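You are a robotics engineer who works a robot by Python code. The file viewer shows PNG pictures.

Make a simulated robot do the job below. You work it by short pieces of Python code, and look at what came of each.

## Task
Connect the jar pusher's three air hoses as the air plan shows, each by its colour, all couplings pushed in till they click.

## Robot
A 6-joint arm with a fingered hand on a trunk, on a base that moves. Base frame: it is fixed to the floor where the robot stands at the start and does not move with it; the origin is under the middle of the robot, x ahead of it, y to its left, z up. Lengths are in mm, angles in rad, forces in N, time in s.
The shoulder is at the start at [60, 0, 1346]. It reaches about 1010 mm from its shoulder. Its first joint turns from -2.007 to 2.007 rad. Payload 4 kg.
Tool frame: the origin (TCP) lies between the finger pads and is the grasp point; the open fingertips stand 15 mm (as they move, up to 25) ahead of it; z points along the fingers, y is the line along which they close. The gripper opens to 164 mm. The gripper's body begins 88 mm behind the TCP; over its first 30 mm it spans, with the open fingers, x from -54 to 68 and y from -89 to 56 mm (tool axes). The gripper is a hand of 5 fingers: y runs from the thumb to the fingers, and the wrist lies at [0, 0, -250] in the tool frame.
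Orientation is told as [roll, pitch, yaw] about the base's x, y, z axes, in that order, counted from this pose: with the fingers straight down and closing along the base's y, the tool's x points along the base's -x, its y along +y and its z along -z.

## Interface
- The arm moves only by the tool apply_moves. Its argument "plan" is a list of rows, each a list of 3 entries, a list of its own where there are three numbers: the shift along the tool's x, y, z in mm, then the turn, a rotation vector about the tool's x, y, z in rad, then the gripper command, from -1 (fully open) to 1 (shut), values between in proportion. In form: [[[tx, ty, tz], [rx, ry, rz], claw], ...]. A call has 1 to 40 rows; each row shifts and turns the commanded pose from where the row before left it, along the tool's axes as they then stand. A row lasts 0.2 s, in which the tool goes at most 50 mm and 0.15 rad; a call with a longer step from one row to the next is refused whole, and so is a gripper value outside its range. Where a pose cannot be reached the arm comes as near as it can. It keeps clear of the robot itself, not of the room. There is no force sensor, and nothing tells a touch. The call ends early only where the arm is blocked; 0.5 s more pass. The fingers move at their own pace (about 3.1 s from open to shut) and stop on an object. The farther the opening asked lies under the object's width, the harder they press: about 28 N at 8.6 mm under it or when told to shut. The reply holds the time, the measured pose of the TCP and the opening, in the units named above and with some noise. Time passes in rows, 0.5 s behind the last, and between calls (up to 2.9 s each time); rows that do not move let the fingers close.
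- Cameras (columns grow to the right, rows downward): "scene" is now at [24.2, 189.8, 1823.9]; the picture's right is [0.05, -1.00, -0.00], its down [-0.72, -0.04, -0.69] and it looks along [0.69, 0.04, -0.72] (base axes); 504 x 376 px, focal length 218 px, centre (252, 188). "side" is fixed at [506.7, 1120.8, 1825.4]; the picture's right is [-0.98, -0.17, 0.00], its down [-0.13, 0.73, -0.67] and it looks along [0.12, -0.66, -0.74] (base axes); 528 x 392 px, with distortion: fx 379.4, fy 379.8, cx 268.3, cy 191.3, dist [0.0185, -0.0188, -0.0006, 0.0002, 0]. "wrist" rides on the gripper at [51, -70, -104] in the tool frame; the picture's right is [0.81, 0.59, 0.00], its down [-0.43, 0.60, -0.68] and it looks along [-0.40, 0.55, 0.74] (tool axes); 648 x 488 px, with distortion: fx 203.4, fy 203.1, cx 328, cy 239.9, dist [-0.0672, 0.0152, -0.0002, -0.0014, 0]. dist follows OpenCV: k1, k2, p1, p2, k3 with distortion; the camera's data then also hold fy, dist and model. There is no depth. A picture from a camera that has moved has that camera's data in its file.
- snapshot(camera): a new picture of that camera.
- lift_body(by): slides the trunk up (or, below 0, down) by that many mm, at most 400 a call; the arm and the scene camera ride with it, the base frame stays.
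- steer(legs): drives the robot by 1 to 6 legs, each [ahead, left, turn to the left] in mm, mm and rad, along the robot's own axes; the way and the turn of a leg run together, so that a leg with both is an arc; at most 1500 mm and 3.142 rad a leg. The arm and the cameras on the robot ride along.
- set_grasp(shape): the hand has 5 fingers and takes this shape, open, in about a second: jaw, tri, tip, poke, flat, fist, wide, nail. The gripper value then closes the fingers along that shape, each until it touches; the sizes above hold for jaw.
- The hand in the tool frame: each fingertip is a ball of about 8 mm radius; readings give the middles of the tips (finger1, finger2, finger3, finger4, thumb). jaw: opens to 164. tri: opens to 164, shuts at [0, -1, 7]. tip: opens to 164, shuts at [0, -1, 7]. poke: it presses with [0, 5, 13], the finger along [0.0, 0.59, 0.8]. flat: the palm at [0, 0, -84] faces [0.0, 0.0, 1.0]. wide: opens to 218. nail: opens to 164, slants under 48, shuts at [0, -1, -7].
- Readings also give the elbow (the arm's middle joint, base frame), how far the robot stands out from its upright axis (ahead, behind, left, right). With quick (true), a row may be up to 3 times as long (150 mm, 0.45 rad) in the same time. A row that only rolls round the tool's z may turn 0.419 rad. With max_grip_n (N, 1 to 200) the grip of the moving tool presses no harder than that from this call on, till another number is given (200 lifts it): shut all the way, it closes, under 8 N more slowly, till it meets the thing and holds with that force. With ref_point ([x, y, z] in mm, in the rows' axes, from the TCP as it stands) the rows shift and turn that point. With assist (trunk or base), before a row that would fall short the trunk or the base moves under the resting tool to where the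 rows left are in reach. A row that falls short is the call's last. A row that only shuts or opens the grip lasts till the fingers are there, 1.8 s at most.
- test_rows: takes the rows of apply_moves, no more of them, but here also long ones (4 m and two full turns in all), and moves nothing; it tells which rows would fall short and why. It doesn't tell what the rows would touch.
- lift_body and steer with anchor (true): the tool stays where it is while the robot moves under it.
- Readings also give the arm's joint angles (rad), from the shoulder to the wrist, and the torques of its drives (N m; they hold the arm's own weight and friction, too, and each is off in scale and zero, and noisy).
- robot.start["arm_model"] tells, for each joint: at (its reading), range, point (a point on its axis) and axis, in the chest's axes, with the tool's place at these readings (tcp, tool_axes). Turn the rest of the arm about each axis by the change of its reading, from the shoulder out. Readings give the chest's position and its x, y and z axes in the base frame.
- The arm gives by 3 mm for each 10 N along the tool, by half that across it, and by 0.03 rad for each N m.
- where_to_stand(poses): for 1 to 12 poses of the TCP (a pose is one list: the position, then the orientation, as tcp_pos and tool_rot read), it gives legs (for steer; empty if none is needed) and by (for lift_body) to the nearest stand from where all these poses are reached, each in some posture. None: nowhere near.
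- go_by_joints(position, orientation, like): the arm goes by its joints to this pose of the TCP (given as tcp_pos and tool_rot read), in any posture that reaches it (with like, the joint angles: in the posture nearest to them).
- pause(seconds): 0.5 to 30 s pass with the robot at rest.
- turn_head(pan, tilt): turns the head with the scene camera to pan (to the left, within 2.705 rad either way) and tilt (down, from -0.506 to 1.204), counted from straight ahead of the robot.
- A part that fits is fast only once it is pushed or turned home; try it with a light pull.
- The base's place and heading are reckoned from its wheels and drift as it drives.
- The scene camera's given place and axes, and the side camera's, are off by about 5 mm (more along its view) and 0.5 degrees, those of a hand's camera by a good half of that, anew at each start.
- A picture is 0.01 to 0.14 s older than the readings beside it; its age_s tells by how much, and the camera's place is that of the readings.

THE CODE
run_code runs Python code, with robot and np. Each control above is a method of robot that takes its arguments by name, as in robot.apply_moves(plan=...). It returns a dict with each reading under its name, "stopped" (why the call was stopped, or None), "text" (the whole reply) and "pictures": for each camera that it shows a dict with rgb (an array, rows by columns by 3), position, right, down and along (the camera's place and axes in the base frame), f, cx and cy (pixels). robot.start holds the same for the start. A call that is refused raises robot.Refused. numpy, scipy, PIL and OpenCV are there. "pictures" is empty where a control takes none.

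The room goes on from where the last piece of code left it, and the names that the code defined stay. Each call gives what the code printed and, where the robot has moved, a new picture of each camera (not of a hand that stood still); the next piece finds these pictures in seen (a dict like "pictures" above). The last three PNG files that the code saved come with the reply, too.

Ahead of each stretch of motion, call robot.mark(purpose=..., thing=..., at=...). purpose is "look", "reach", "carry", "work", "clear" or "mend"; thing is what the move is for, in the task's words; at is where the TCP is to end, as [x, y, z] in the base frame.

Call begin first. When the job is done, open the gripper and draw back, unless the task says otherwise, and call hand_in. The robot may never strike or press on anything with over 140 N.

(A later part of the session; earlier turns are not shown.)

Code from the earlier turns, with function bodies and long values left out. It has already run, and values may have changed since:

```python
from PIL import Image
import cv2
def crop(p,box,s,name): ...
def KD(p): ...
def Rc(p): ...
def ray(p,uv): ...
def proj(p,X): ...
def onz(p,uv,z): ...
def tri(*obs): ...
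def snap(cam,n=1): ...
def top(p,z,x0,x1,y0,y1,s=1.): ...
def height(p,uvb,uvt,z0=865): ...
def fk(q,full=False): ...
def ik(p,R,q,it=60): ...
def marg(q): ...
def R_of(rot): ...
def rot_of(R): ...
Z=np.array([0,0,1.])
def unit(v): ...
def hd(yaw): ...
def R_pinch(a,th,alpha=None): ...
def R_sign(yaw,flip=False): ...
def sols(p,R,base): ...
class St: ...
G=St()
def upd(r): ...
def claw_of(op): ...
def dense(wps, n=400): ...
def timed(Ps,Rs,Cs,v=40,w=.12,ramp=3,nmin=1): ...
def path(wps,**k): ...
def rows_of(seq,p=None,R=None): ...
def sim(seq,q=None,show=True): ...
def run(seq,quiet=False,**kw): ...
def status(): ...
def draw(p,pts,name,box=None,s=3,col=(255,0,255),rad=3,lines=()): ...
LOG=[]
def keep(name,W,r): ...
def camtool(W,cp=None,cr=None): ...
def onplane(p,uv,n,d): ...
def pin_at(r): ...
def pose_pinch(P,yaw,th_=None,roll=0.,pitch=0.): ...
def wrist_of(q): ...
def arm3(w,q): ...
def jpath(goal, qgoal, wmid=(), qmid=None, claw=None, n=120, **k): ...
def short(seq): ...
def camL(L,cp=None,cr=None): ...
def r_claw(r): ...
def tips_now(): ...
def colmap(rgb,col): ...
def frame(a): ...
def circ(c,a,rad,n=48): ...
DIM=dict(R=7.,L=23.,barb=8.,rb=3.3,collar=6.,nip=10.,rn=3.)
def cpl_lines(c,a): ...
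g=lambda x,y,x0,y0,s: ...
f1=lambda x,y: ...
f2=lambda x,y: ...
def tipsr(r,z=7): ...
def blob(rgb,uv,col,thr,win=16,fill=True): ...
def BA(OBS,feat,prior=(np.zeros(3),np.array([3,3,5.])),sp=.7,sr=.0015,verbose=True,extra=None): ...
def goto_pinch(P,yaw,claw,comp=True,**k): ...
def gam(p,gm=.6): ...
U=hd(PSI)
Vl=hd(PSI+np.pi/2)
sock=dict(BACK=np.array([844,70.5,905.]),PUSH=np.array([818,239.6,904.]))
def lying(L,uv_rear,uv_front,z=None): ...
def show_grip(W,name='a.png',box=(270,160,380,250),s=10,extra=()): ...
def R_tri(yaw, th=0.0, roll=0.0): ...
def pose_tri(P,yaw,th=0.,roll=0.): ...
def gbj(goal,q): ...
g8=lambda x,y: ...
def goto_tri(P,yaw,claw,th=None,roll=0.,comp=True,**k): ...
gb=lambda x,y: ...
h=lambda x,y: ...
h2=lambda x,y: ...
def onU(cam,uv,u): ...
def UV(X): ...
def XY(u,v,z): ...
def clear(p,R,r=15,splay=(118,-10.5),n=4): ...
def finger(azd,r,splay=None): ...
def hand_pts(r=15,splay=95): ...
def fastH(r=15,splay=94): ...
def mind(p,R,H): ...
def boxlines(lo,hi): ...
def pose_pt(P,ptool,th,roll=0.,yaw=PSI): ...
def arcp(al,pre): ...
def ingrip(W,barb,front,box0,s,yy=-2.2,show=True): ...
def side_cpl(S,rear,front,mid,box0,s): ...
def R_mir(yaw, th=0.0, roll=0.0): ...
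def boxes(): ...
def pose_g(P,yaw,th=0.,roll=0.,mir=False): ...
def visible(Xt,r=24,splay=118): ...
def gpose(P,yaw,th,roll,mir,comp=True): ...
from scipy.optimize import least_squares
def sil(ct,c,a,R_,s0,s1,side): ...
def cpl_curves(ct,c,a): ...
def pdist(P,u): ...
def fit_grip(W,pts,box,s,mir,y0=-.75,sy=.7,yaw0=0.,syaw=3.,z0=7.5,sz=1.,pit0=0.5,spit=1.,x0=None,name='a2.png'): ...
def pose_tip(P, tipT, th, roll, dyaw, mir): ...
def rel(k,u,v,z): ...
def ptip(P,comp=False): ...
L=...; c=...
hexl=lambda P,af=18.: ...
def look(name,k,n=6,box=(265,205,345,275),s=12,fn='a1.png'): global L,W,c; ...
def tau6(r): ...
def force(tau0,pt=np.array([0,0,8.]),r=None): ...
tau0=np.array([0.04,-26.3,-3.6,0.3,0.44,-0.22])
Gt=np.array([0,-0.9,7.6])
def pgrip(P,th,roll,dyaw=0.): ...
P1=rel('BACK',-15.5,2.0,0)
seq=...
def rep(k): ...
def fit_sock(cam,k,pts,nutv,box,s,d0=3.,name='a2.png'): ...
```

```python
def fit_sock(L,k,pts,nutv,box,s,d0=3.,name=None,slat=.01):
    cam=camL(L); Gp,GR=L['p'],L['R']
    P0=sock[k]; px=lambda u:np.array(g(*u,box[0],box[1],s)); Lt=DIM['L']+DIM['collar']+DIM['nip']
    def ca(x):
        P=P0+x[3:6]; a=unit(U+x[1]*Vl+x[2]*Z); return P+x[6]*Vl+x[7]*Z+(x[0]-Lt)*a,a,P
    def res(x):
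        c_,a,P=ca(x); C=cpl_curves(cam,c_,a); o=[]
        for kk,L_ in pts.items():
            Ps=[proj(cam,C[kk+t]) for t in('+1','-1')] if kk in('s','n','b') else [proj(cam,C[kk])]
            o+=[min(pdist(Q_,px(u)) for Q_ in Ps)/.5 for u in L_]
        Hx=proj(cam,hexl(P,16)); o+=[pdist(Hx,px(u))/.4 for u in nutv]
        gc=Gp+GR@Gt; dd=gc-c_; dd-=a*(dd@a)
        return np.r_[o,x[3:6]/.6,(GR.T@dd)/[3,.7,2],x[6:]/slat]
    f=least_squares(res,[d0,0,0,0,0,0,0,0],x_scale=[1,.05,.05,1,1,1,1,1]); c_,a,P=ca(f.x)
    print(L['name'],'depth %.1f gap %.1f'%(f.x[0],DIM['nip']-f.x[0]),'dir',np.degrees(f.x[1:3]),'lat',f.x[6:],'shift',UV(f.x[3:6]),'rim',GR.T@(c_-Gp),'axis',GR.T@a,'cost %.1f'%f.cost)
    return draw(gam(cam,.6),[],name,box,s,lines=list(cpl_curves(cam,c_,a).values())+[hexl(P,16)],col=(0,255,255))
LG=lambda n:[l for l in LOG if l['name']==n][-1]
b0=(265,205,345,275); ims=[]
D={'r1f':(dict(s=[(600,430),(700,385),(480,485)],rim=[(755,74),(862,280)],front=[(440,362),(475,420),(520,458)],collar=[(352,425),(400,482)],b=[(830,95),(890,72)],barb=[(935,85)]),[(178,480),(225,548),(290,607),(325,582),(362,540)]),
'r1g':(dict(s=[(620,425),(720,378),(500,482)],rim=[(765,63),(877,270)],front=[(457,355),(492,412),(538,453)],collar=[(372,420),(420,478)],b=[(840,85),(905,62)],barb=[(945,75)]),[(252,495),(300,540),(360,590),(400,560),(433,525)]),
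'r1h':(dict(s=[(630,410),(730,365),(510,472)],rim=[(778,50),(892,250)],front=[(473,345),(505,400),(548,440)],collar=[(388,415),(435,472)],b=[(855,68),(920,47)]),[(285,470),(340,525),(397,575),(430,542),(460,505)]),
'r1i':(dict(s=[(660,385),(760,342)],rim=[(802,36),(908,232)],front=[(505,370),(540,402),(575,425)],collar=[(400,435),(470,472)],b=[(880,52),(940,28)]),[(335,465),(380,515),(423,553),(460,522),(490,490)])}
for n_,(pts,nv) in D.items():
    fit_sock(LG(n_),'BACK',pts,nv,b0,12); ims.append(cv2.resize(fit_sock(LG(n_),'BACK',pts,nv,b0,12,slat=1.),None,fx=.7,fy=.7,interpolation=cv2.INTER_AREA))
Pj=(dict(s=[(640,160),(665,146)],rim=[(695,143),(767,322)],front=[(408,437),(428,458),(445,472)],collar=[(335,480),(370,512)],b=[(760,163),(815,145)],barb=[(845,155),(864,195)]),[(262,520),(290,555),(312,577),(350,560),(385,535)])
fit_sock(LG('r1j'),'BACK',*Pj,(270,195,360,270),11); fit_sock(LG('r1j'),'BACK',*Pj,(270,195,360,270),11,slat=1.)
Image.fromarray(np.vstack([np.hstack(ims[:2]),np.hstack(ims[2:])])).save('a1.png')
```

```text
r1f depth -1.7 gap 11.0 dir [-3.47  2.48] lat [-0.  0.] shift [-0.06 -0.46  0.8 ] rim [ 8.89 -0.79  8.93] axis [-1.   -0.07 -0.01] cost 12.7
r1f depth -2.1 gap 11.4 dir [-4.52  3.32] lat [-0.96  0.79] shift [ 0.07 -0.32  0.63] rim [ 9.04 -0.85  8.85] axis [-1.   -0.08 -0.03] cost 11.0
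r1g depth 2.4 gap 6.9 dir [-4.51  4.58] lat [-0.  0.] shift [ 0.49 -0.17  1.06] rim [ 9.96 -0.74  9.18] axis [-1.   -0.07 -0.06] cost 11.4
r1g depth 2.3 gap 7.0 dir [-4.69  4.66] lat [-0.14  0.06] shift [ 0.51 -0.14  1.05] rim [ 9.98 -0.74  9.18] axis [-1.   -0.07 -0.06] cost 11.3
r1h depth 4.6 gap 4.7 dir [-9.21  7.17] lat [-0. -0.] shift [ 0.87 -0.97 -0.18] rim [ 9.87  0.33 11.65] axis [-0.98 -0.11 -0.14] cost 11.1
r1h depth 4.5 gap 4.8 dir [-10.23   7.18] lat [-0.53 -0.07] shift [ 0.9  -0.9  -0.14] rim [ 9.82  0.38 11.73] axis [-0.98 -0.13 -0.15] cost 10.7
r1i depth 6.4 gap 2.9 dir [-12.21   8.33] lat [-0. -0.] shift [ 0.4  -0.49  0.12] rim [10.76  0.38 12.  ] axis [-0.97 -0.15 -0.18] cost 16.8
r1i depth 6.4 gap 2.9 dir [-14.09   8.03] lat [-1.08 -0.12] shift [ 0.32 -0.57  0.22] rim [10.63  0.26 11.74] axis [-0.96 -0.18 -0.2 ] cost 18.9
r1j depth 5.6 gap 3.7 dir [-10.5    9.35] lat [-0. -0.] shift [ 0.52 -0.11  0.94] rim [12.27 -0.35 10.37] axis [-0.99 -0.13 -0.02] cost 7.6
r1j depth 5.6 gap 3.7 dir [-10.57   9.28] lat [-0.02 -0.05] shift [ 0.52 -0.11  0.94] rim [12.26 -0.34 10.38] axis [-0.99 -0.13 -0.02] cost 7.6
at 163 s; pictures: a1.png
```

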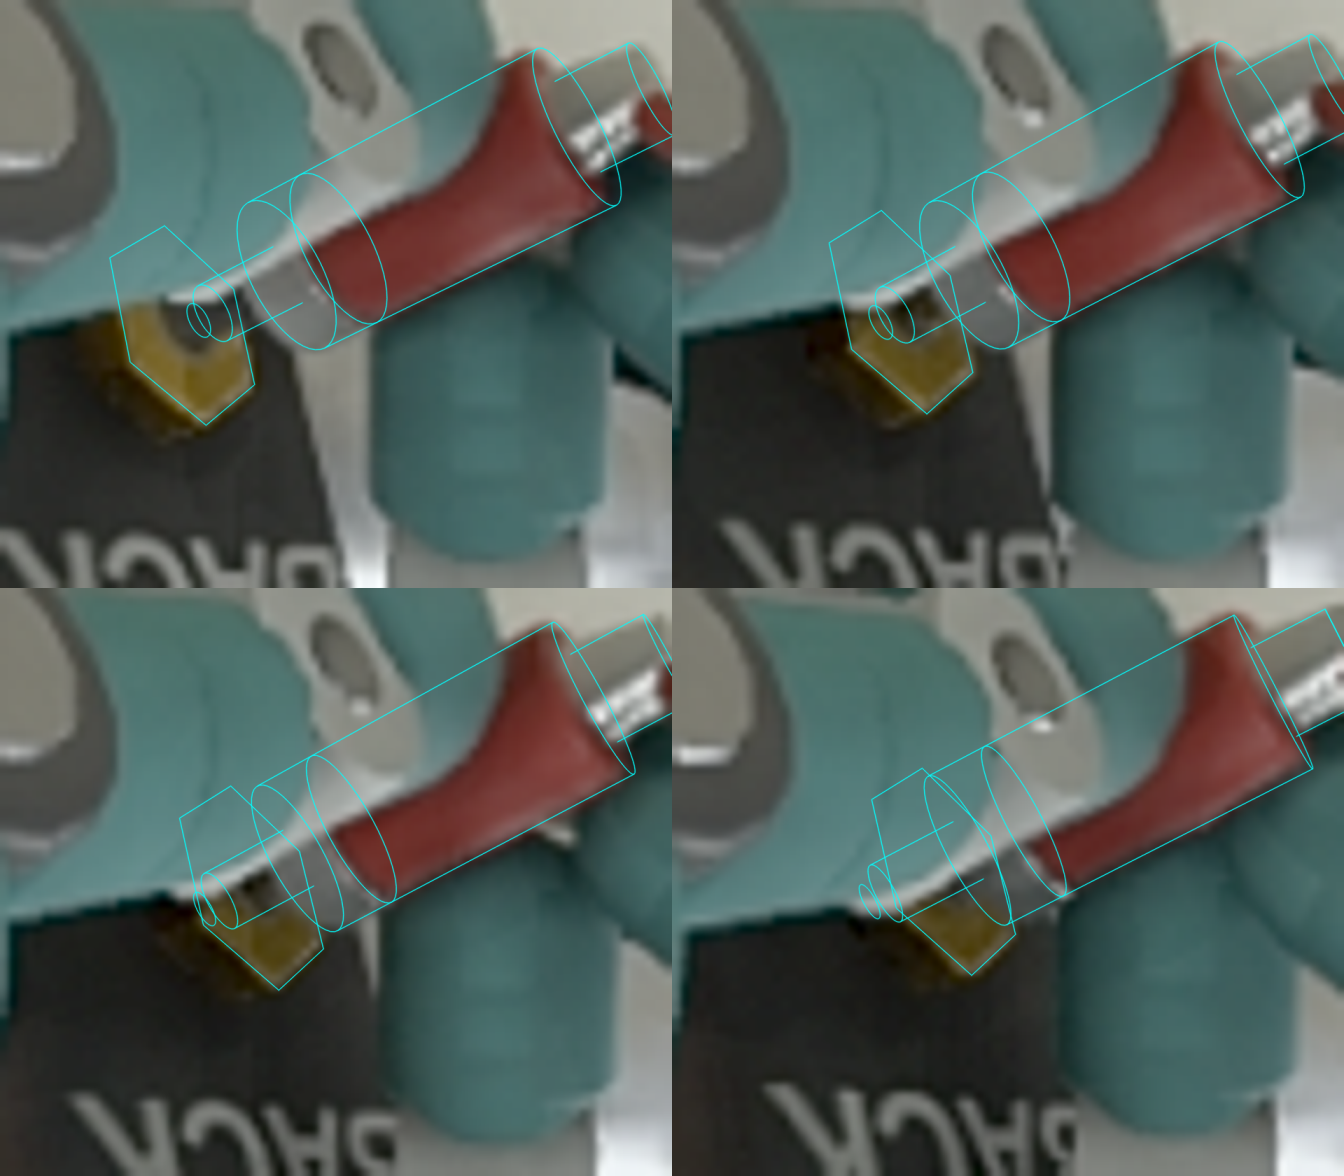

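```python
p0,R0=G.pc.copy(),G.Rc.copy()
seq=[(p0-d*U+(d/4.5)*(-0.6*Vl+0.9*Z),R0,G.claw) for d in(2.2,4.5)]
robot.mark(purpose="work",thing="red hose coupling into pusher BACK",at=[float(x) for x in seq[-1][0]])
r=run(seq); look('r1k','BACK',box=(270,195,360,270),s=11); rep('BACK')
```

```text
t 164.0 p [821.6  63.9 912.9] err [ 0.6  0.6 -0.1] rot err mrad [-0.4  5.6 -1.3] open 15.0
 tips [[88.8, -28.3, 4.5], [6.4, 10.3, 5.2], [-8.0, 9.5, 5.1], [-88.6, -29.1, 4.6], [-0.6, -11.9, 5.0]]
 q [0.471, 1.044, 0.0, 1.716, 0.888, 0.735, -2.978] tau [1.24, -26.31, 1.02, -3.22, 0.28, 0.3, -0.2]
tip rel [ 8.06 -2.11  4.7 ] axis err deg [-7.78  9.5 ]
grip centre [-19.32   1.91   0.79] cmd [-20.    1.4   0.9] F [-0.81 -1.03  0.37]
at 164 s; pictures: scene, wrist, side, a1.png, a2.png
```

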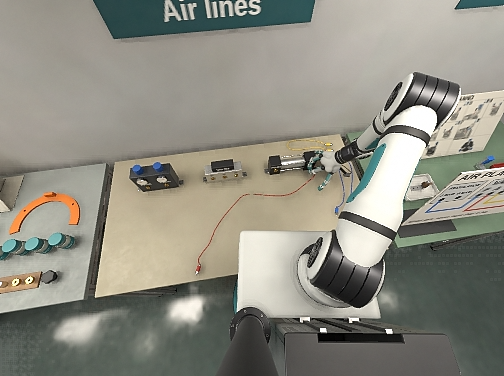

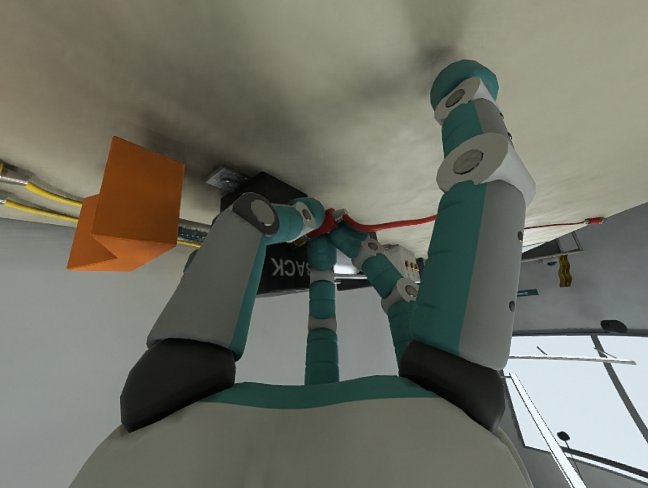

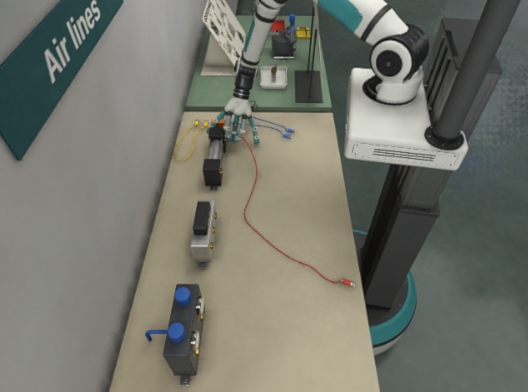

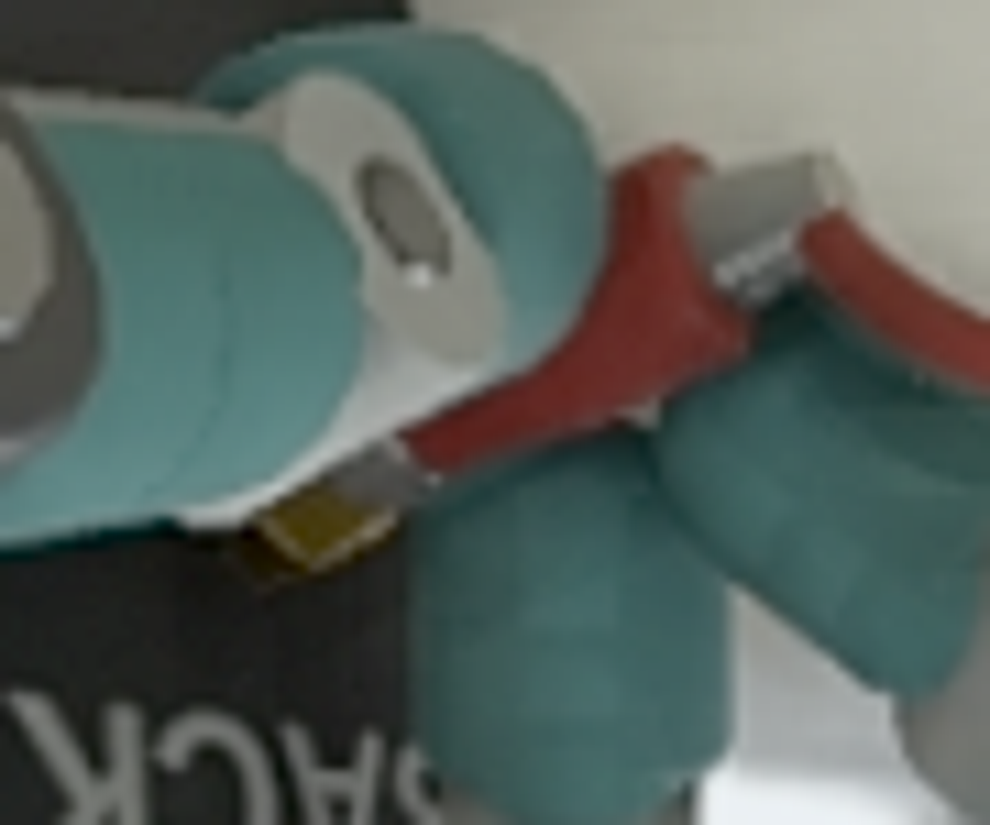

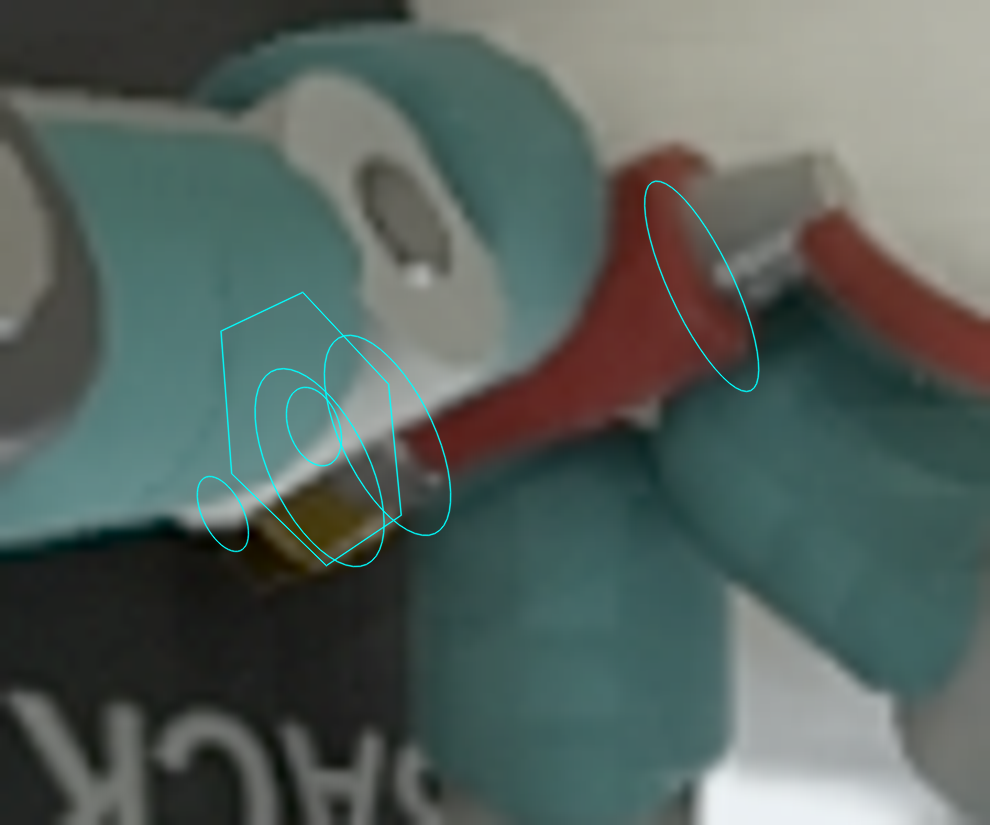

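```python
seq=[(G.pc,G.Rc,claw_of(26))]
robot.mark(purpose="work",thing="red hose coupling into pusher BACK",at=[float(x) for x in seq[-1][0]])
r=run(seq); look('r1l','BACK',box=(270,195,360,270),s=11); rep('BACK')
```

```text
t 165.5 p [821.2  61.9 913.5] err [ 0.2 -1.4  0.5] rot err mrad [-0.9  1.5 -3.5] open 25.8
 tips [[105.8, -34.7, -5.4], [12.3, 15.7, 6.7], [-12.2, 16.4, 6.2], [-105.4, -34.3, -5.1], [-0.2, -20.3, 5.6]]
 q [0.473, 1.044, 0.0, 1.714, 0.89, 0.735, -2.979] tau [0.25, -25.34, 1.42, -3.79, 0.27, 0.47, -0.19]
tip rel [ 7.35 -4.08  5.42] axis err deg [-7.89  9.73]
grip centre [-20.    -0.01   1.4 ] cmd [-20.    1.4   0.9] F [-0.05  0.2  -0.52]
at 165 s; pictures: scene, wrist, side, a1.png, a2.png
```

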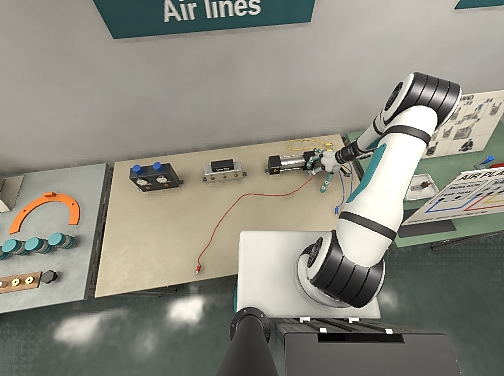

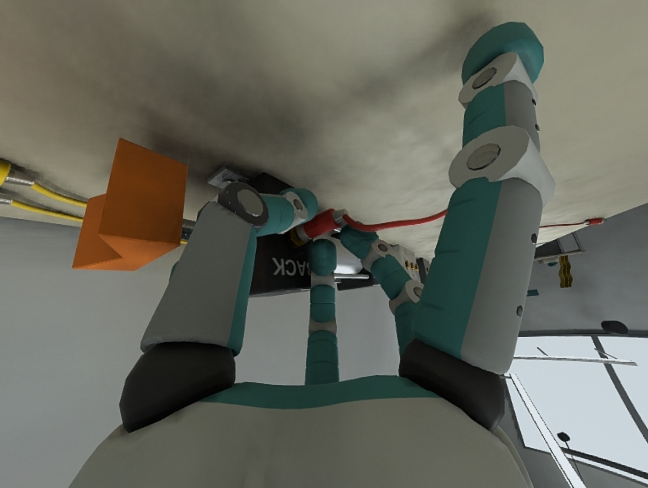

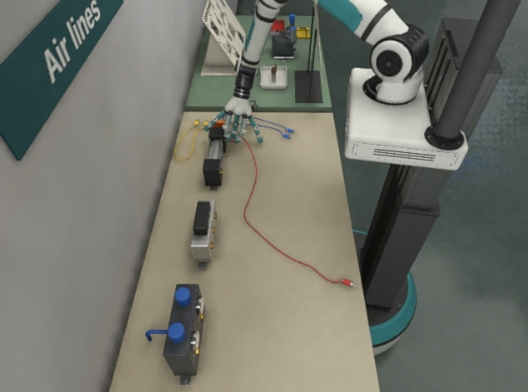

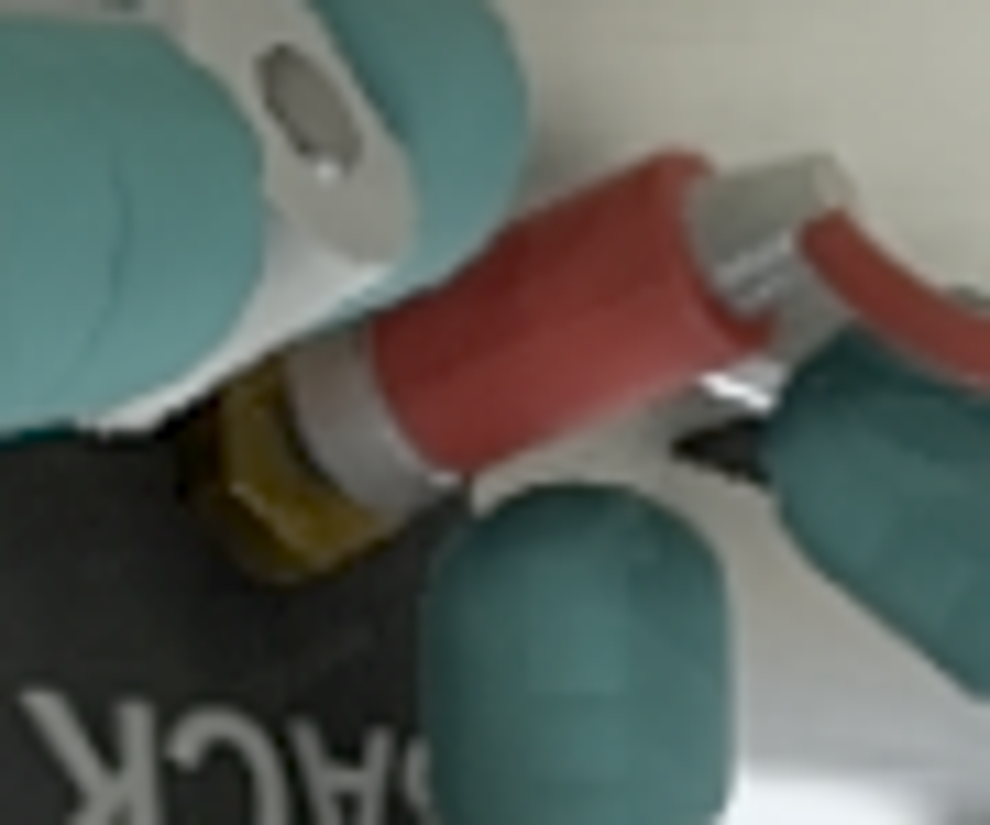

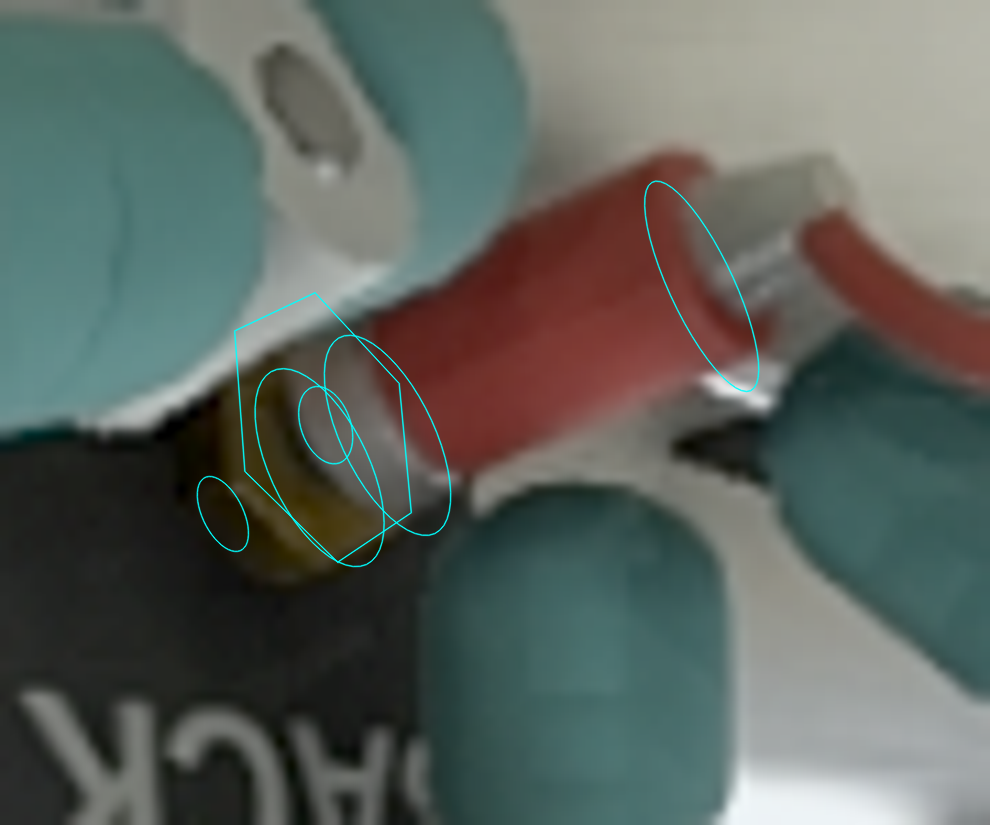

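```python
_cc=cpl_curves
def cpl_curves(ct,c,a):
    C=_cc(ct,c,a); C['bbase']=circ(c,a,DIM['rb']); return C
pts=dict(s=[(520,222),(600,183),(660,153),(500,455),(600,408),(690,368),(420,512)],rim=[(690,151),(770,338)],front=[(371,330),(378,385),(400,430),(430,463),(460,476)],collar=[(290,370),(300,435),(325,478),(365,510)],b=[(750,168),(805,153)],barb=[(835,160),(855,195)],bbase=[(685,205),(700,255),(730,300)])
nv=[(222,400),(232,485),(275,535),(318,572),(355,555),(385,535)]
fit_sock(L,'BACK',pts,nv,(270,195,360,270),11,d0=5); fit_sock(L,'BACK',pts,nv,(270,195,360,270),11,d0=5,slat=.7,name='a2.png')
Sd=snap('side',8); draw(gam(Sd,.6),[],'a1.png',(205,110,255,155),18); None
```

```text
r1l depth 5.3 gap 4.0 dir [-4.56  7.01] lat [-0. -0.] shift [ 1.25 -0.12  0.48] rim [10.94 -0.62 10.6 ] axis [-1.   -0.06  0.07] cost 43.3
r1l depth 5.7 gap 3.6 dir [-4.65  6.31] lat [ 0.31 -0.66] shift [ 1.06 -0.24  0.69] rim [10.81 -0.46 10.75] axis [-0.99 -0.07  0.08] cost 41.3
at 165 s; pictures: a2.png, a1.png
```

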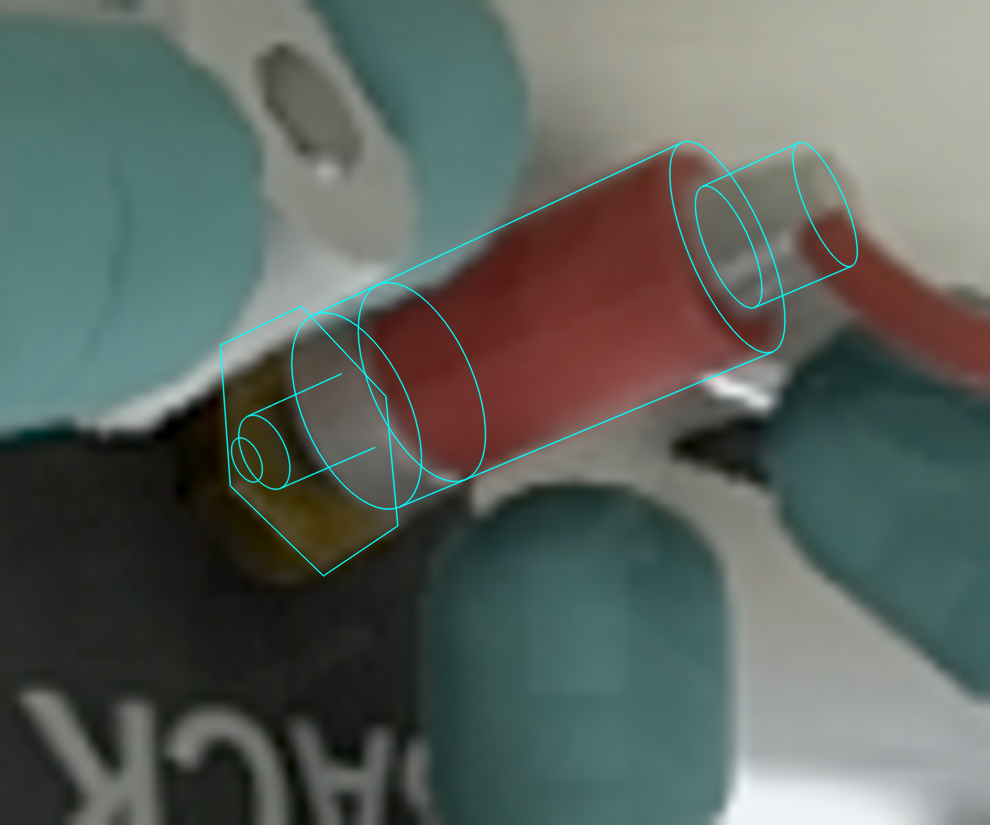

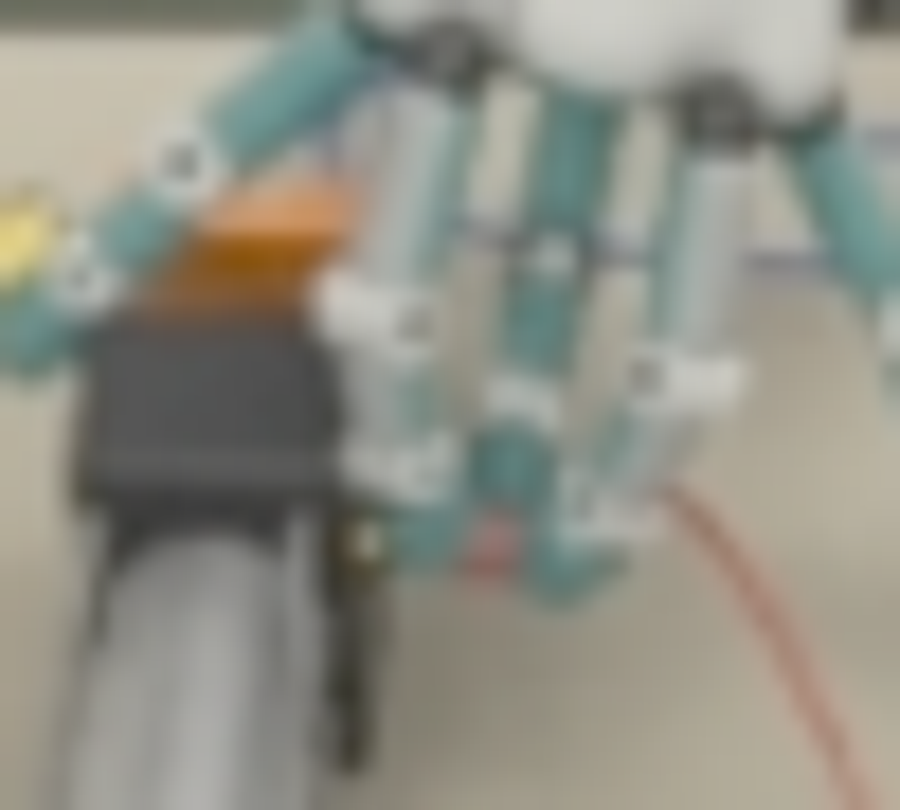

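```python
Gt=np.array([0,-0.9,6.]); e0=np.array([0,-1.0,0.4]); O=(12.5,-30,-3.6)
Pa=rel('BACK',-24.4,1.8,-2.0)-e0; cl=claw_of(4)
seq=[pgrip((Pa+rel('BACK',-21,1,2))/2,*O)+(G.claw,),pgrip(Pa,*O)+(G.claw,),pgrip(Pa,*O)+(cl,),pgrip(Pa,*O)+(cl,)]
seq+=[pgrip(rel('BACK',u,v,z)-e0,*O)+(cl,) for u,v,z in((-23,.8,-.5),(-20,0,.6),(-17,0,.6),(-14,0,.6))]
sim(seq)
robot.mark(purpose="work",thing="red hose coupling into pusher BACK",at=[float(x) for x in seq[-1][0]])
r=run(seq,max_grip_n=26); look('r1m','BACK',box=(270,195,360,270),s=11); rep('BACK')
```

```text
rows 8 end q [ 0.46  1.06  1.69  0.89  0.74 -2.97] min margins [ 1.48  1.36  0.85  1.96  0.68 -0.  ] max step [0.   0.01 0.01 0.01 0.01 0.02]
t 168.8 p [822.6  62.8 909.5] err [-4.7 -1.9 -1.4] rot err mrad [2.5 6.5 3.7] open 13.0
 tips [[95.0, -31.2, 2.6], [9.1, 10.9, 5.1], [-6.8, 12.0, 5.3], [-92.4, -29.9, 4.1], [0.4, -10.6, 5.2]]
 q [0.468, 1.056, 0.0, 1.698, 0.88, 0.74, -2.972] tau [-1.85, -30.4, 0.5, -9.54, 2.56, -0.12, -0.26]
tip rel [ 8.88 -3.07  1.36] axis err deg [-7.27  9.6 ]
grip centre [-18.85  -0.09  -1.25] cmd [-13.84   0.99   0.2 ] F [12.98  0.48  0.42]
at 169 s; pictures: scene, wrist, side, a1.png, a2.png
```

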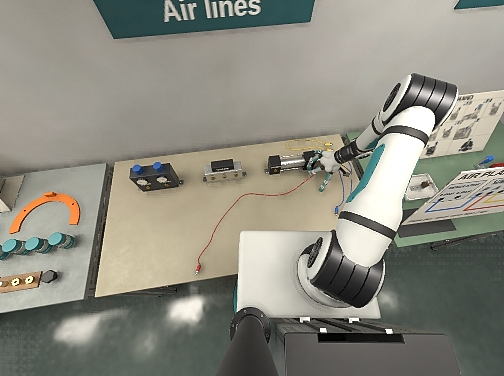

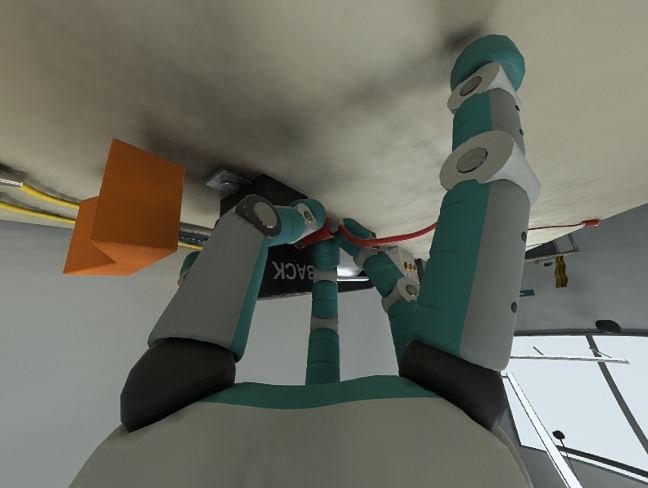

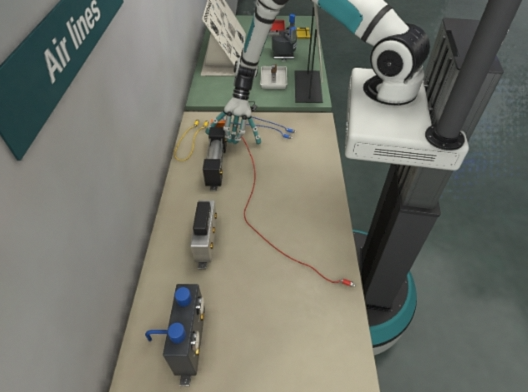

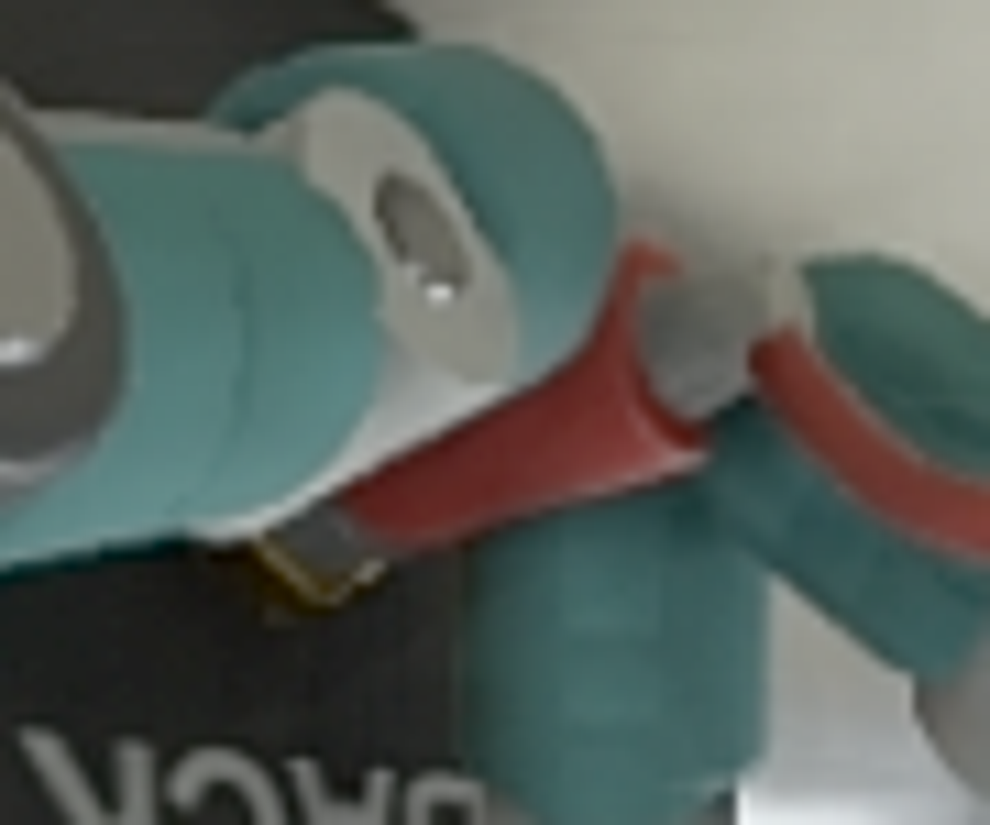

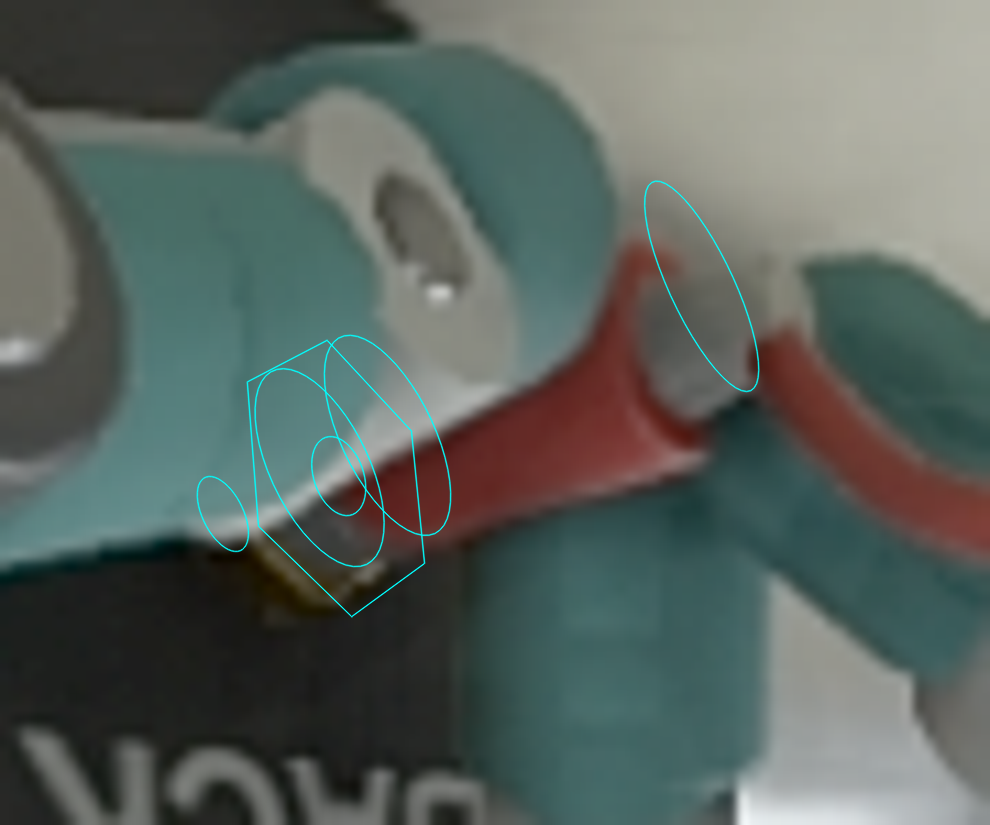

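```python
p0,R0=G.pc.copy(),G.Rc.copy()
robot.mark(purpose="work",thing="red hose coupling into pusher BACK",at=[float(x) for x in p0+3*U])
r=run([(p0+3*U+.5*Z,R0,G.claw)],quiet=True); rep('BACK'); W1=snap('wrist',4); keep('r1n',W1,r)
seq=[(p0+d*U+.3*Z,R0,G.claw) for d in(-1,-5,-8.5,-11)]
robot.mark(purpose="work",thing="light pull on red coupling in BACK",at=[float(x) for x in seq[-1][0]])
r=run(seq); rep('BACK'); W2=snap('wrist',4); keep('r1o',W2,r)
bx=(275,215,345,265)
Image.fromarray(np.vstack([draw(gam(camL(LG(n_)),.5),[],None,bx,10) for n_ in('r1n','r1o')])).save('a1.png')
```

```text
grip centre [-18.35  -0.07  -1.45] cmd [-10.84   0.99   0.7 ] F [17.53  0.43  0.39]
t 170.3 p [820.1  63.3 911.7] err [3.6 0.4 0.5] rot err mrad [-0.6 -1.8 -1.2] open 13.0
 tips [[88.4, -29.0, 5.4], [7.4, 11.3, 6.0], [-7.8, 12.6, 5.4], [-90.0, -30.0, 5.1], [0.4, -10.6, 5.2]]
 q [0.476, 1.044, 0.0, 1.723, 0.901, 0.73, -3.004] tau [3.32, -23.69, 0.86, -0.38, -0.85, 0.53, -0.18]
grip centre [-21.19   0.77   0.95] cmd [-24.84   0.99   0.5 ] F [-7.98 -1.94  0.75]
at 170 s; pictures: scene, wrist, side, a1.png
```

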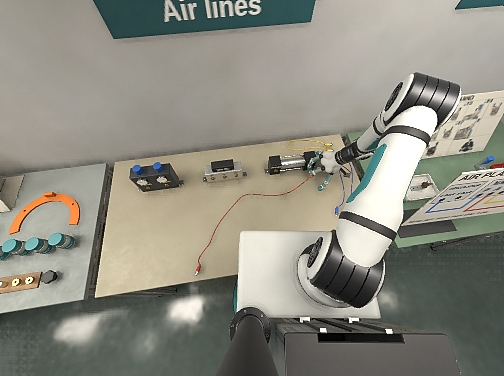

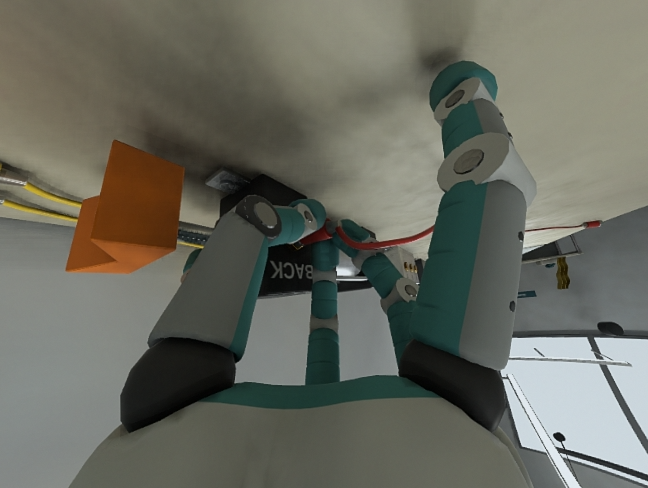

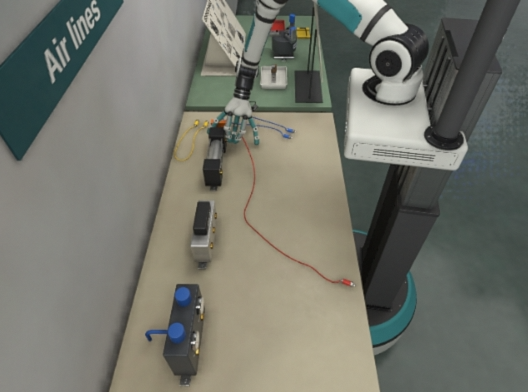

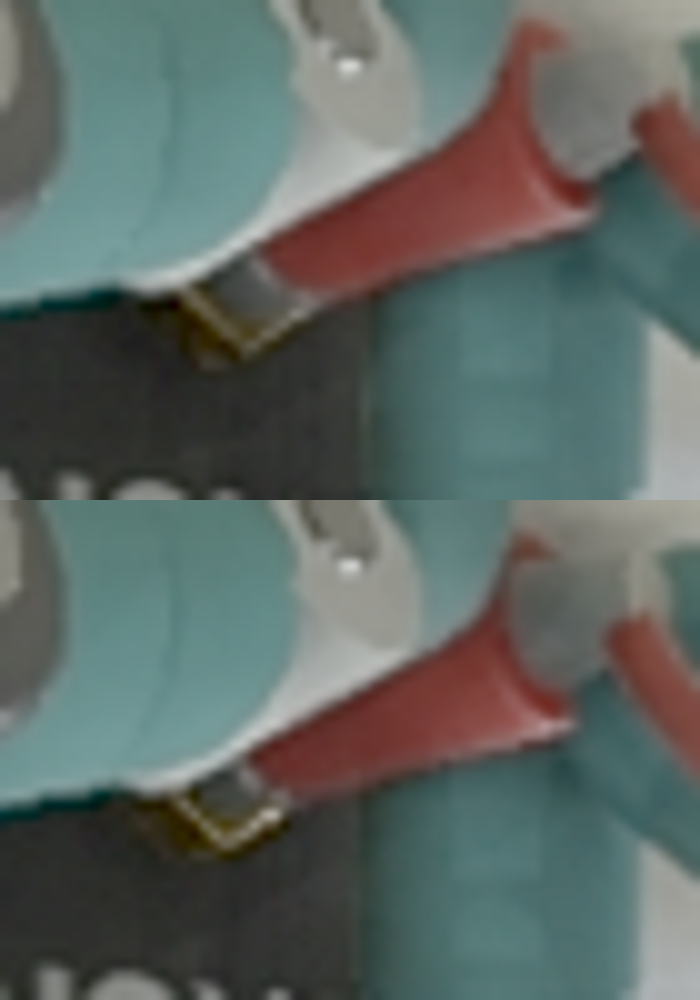

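```python
pn=p0-7*U+.3*Z
robot.mark(purpose="clear",thing="red hose coupling in pusher BACK",at=[float(x) for x in pn])
r=run([(pn,R0,G.claw),(pn,R0,claw_of(28))],max_grip_n=200); look('r1p','BACK',box=(270,200,360,275),s=11); rep('BACK')
```

```text
t 171.6 p [818.9  62.7 911.8] err [-1.5 -0.9  0.6] rot err mrad [-0.8  0.2 -1.2] open 27.6
 tips [[110.8, -35.9, -9.6], [13.2, 17.8, 6.4], [-13.1, 18.5, 6.6], [-111.9, -35.5, -10.5], [-1.0, -22.4, 6.9]]
 q [0.473, 1.044, 0.0, 1.717, 0.895, 0.733, -2.995] tau [0.34, -25.09, 0.51, -3.29, 0.23, 0.46, -0.15]
tip rel [ 5.23 -2.74  3.83] axis err deg [-7.5   9.96]
grip centre [-22.48   0.37   1.05] cmd [-20.84   0.99   0.5 ] F [-0.38  0.35 -0.97]
at 172 s; pictures: scene, wrist, side, a1.png, a2.png
```

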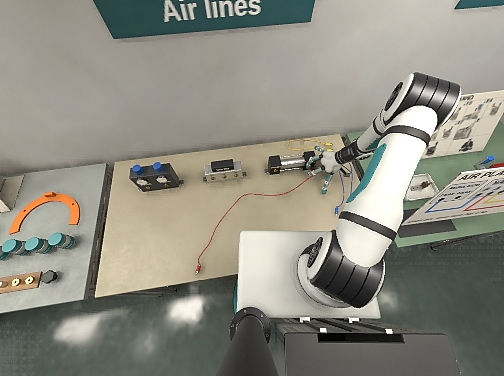

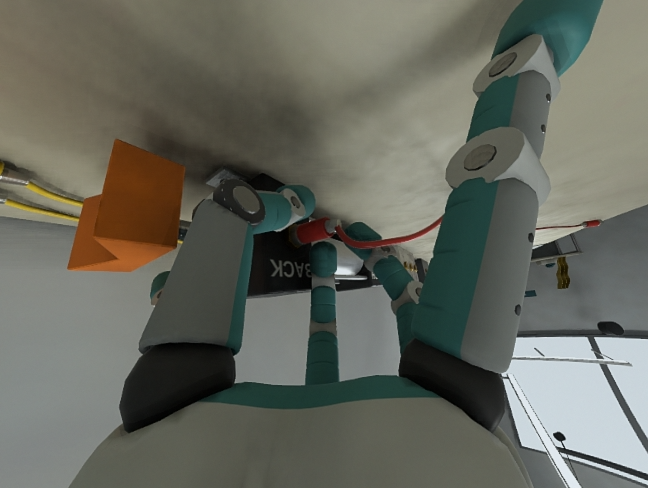

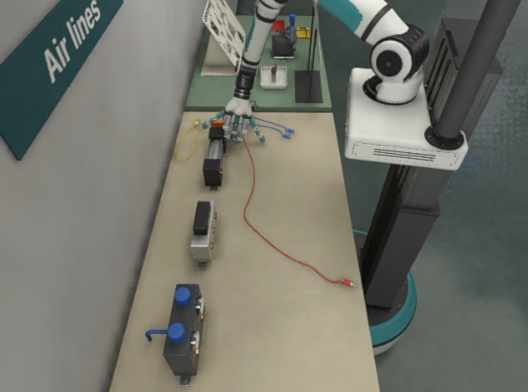

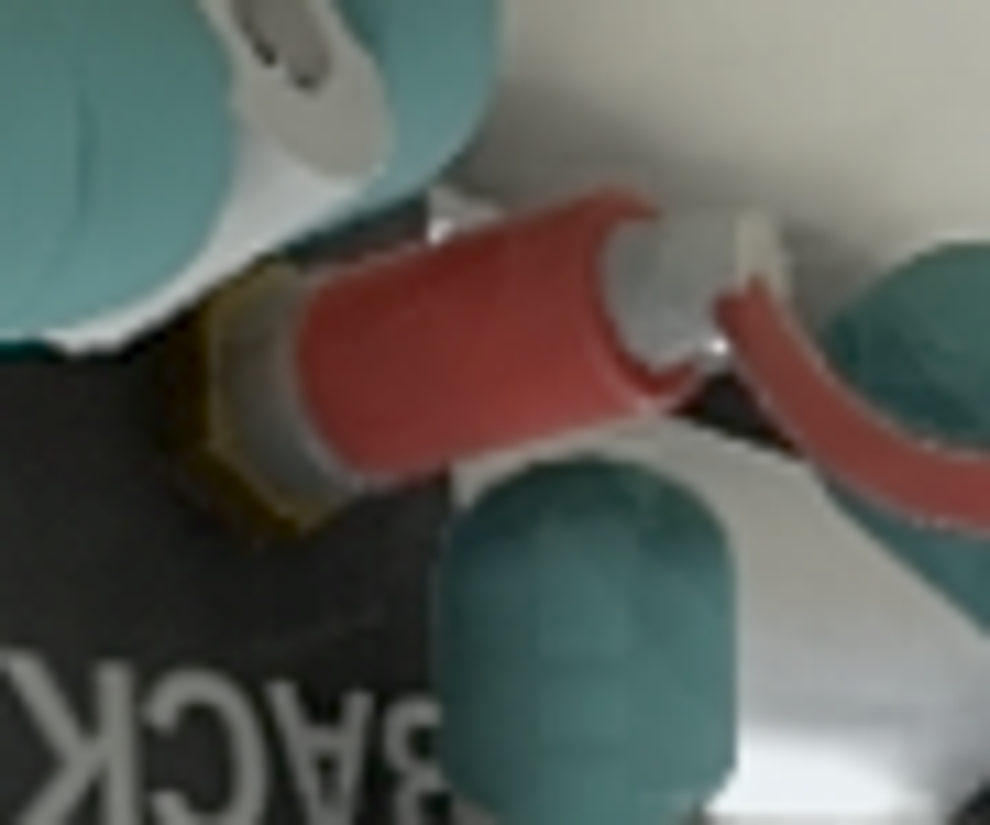

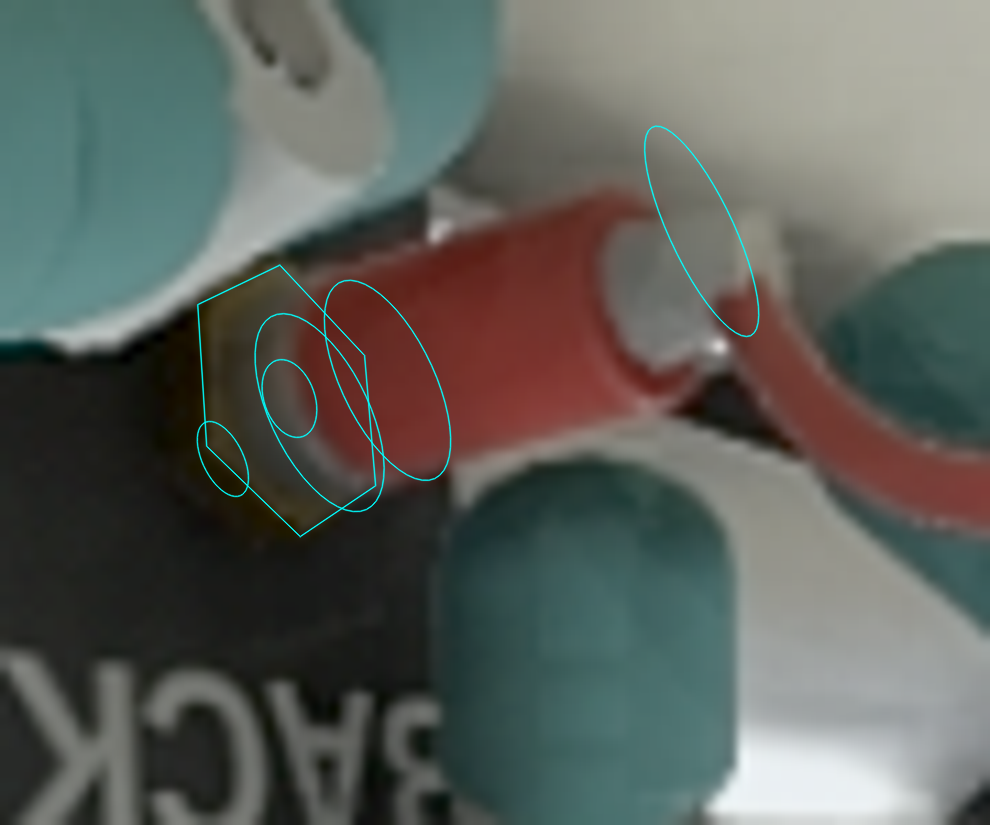

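```python
pts=dict(s=[(350,267),(450,240),(540,208),(400,479),(520,444),(630,413)],rim=[(605,187),(650,203),(697,380),(672,405)],front=[(305,295),(295,350),(303,400),(330,450),(362,478)],collar=[(243,322),(232,370),(240,430),(275,480),(315,497)],b=[(690,209),(745,207)],barb=[(770,215),(788,265)],bbase=[(605,250),(615,310),(650,362)])
nv=[(208,310),(207,380),(213,447),(255,492),(303,530),(335,510),(245,280)]
bx=(270,200,360,275); px=lambda u:np.array(g(*u,bx[0],bx[1],11)); D0=dict(DIM); cam=camL(L)
def res(x):
    DIM.update(R=x[3],L=x[4],collar=x[5],rb=x[6],barb=x[7]); P=sock['BACK']+x[:3]; a=unit(U+x[9]*Vl+x[10]*Z)
    C=cpl_curves(cam,P-(x[4]+x[5])*a,a); o=[]
    for kk,L_ in pts.items():
        Ps=[proj(cam,C[kk+t]) for t in('+1','-1')] if kk in('s','n','b') else [proj(cam,C[kk])]
        o+=[min(pdist(Q_,px(u)) for Q_ in Ps)/.4 for u in L_]
    Hx=proj(cam,hexl(P,x[8])); o+=[pdist(Hx,px(u))/.4 for u in nv]
    return np.r_[o,x[:3]/.8,x[9:]/.02]
f=least_squares(res,[0,0,0,6.75,22.4,5.2,3.9,6.5,16,0,0],x_scale=[1]*9+[.02]*2); print(f.x,f.cost); res(f.x); P=sock['BACK']+f.x[:3]; a=unit(U+f.x[9]*Vl+f.x[10]*Z)
draw(gam(cam,.6),[],'a2.png',bx,11,lines=list(cpl_curves(cam,P-(f.x[4]+f.x[5])*a,a).values())+[hexl(P,f.x[8])],col=(0,255,255)); print(DIM)
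```

```text
[-0.47  0.26 -0.06  6.66 20.96  5.43  3.78  8.04 16.22 -0.02 -0.03] 10.798448003902156
{'R': np.float64(6.660149215061613), 'L': np.float64(20.96445062349845), 'barb': np.float64(8.038567804822613), 'rb': np.float64(3.775783010950047), 'collar': np.float64(5.4301084207384145), 'nip': 9.3, 'rn': 2.6}
at 172 s; pictures: a2.png
```

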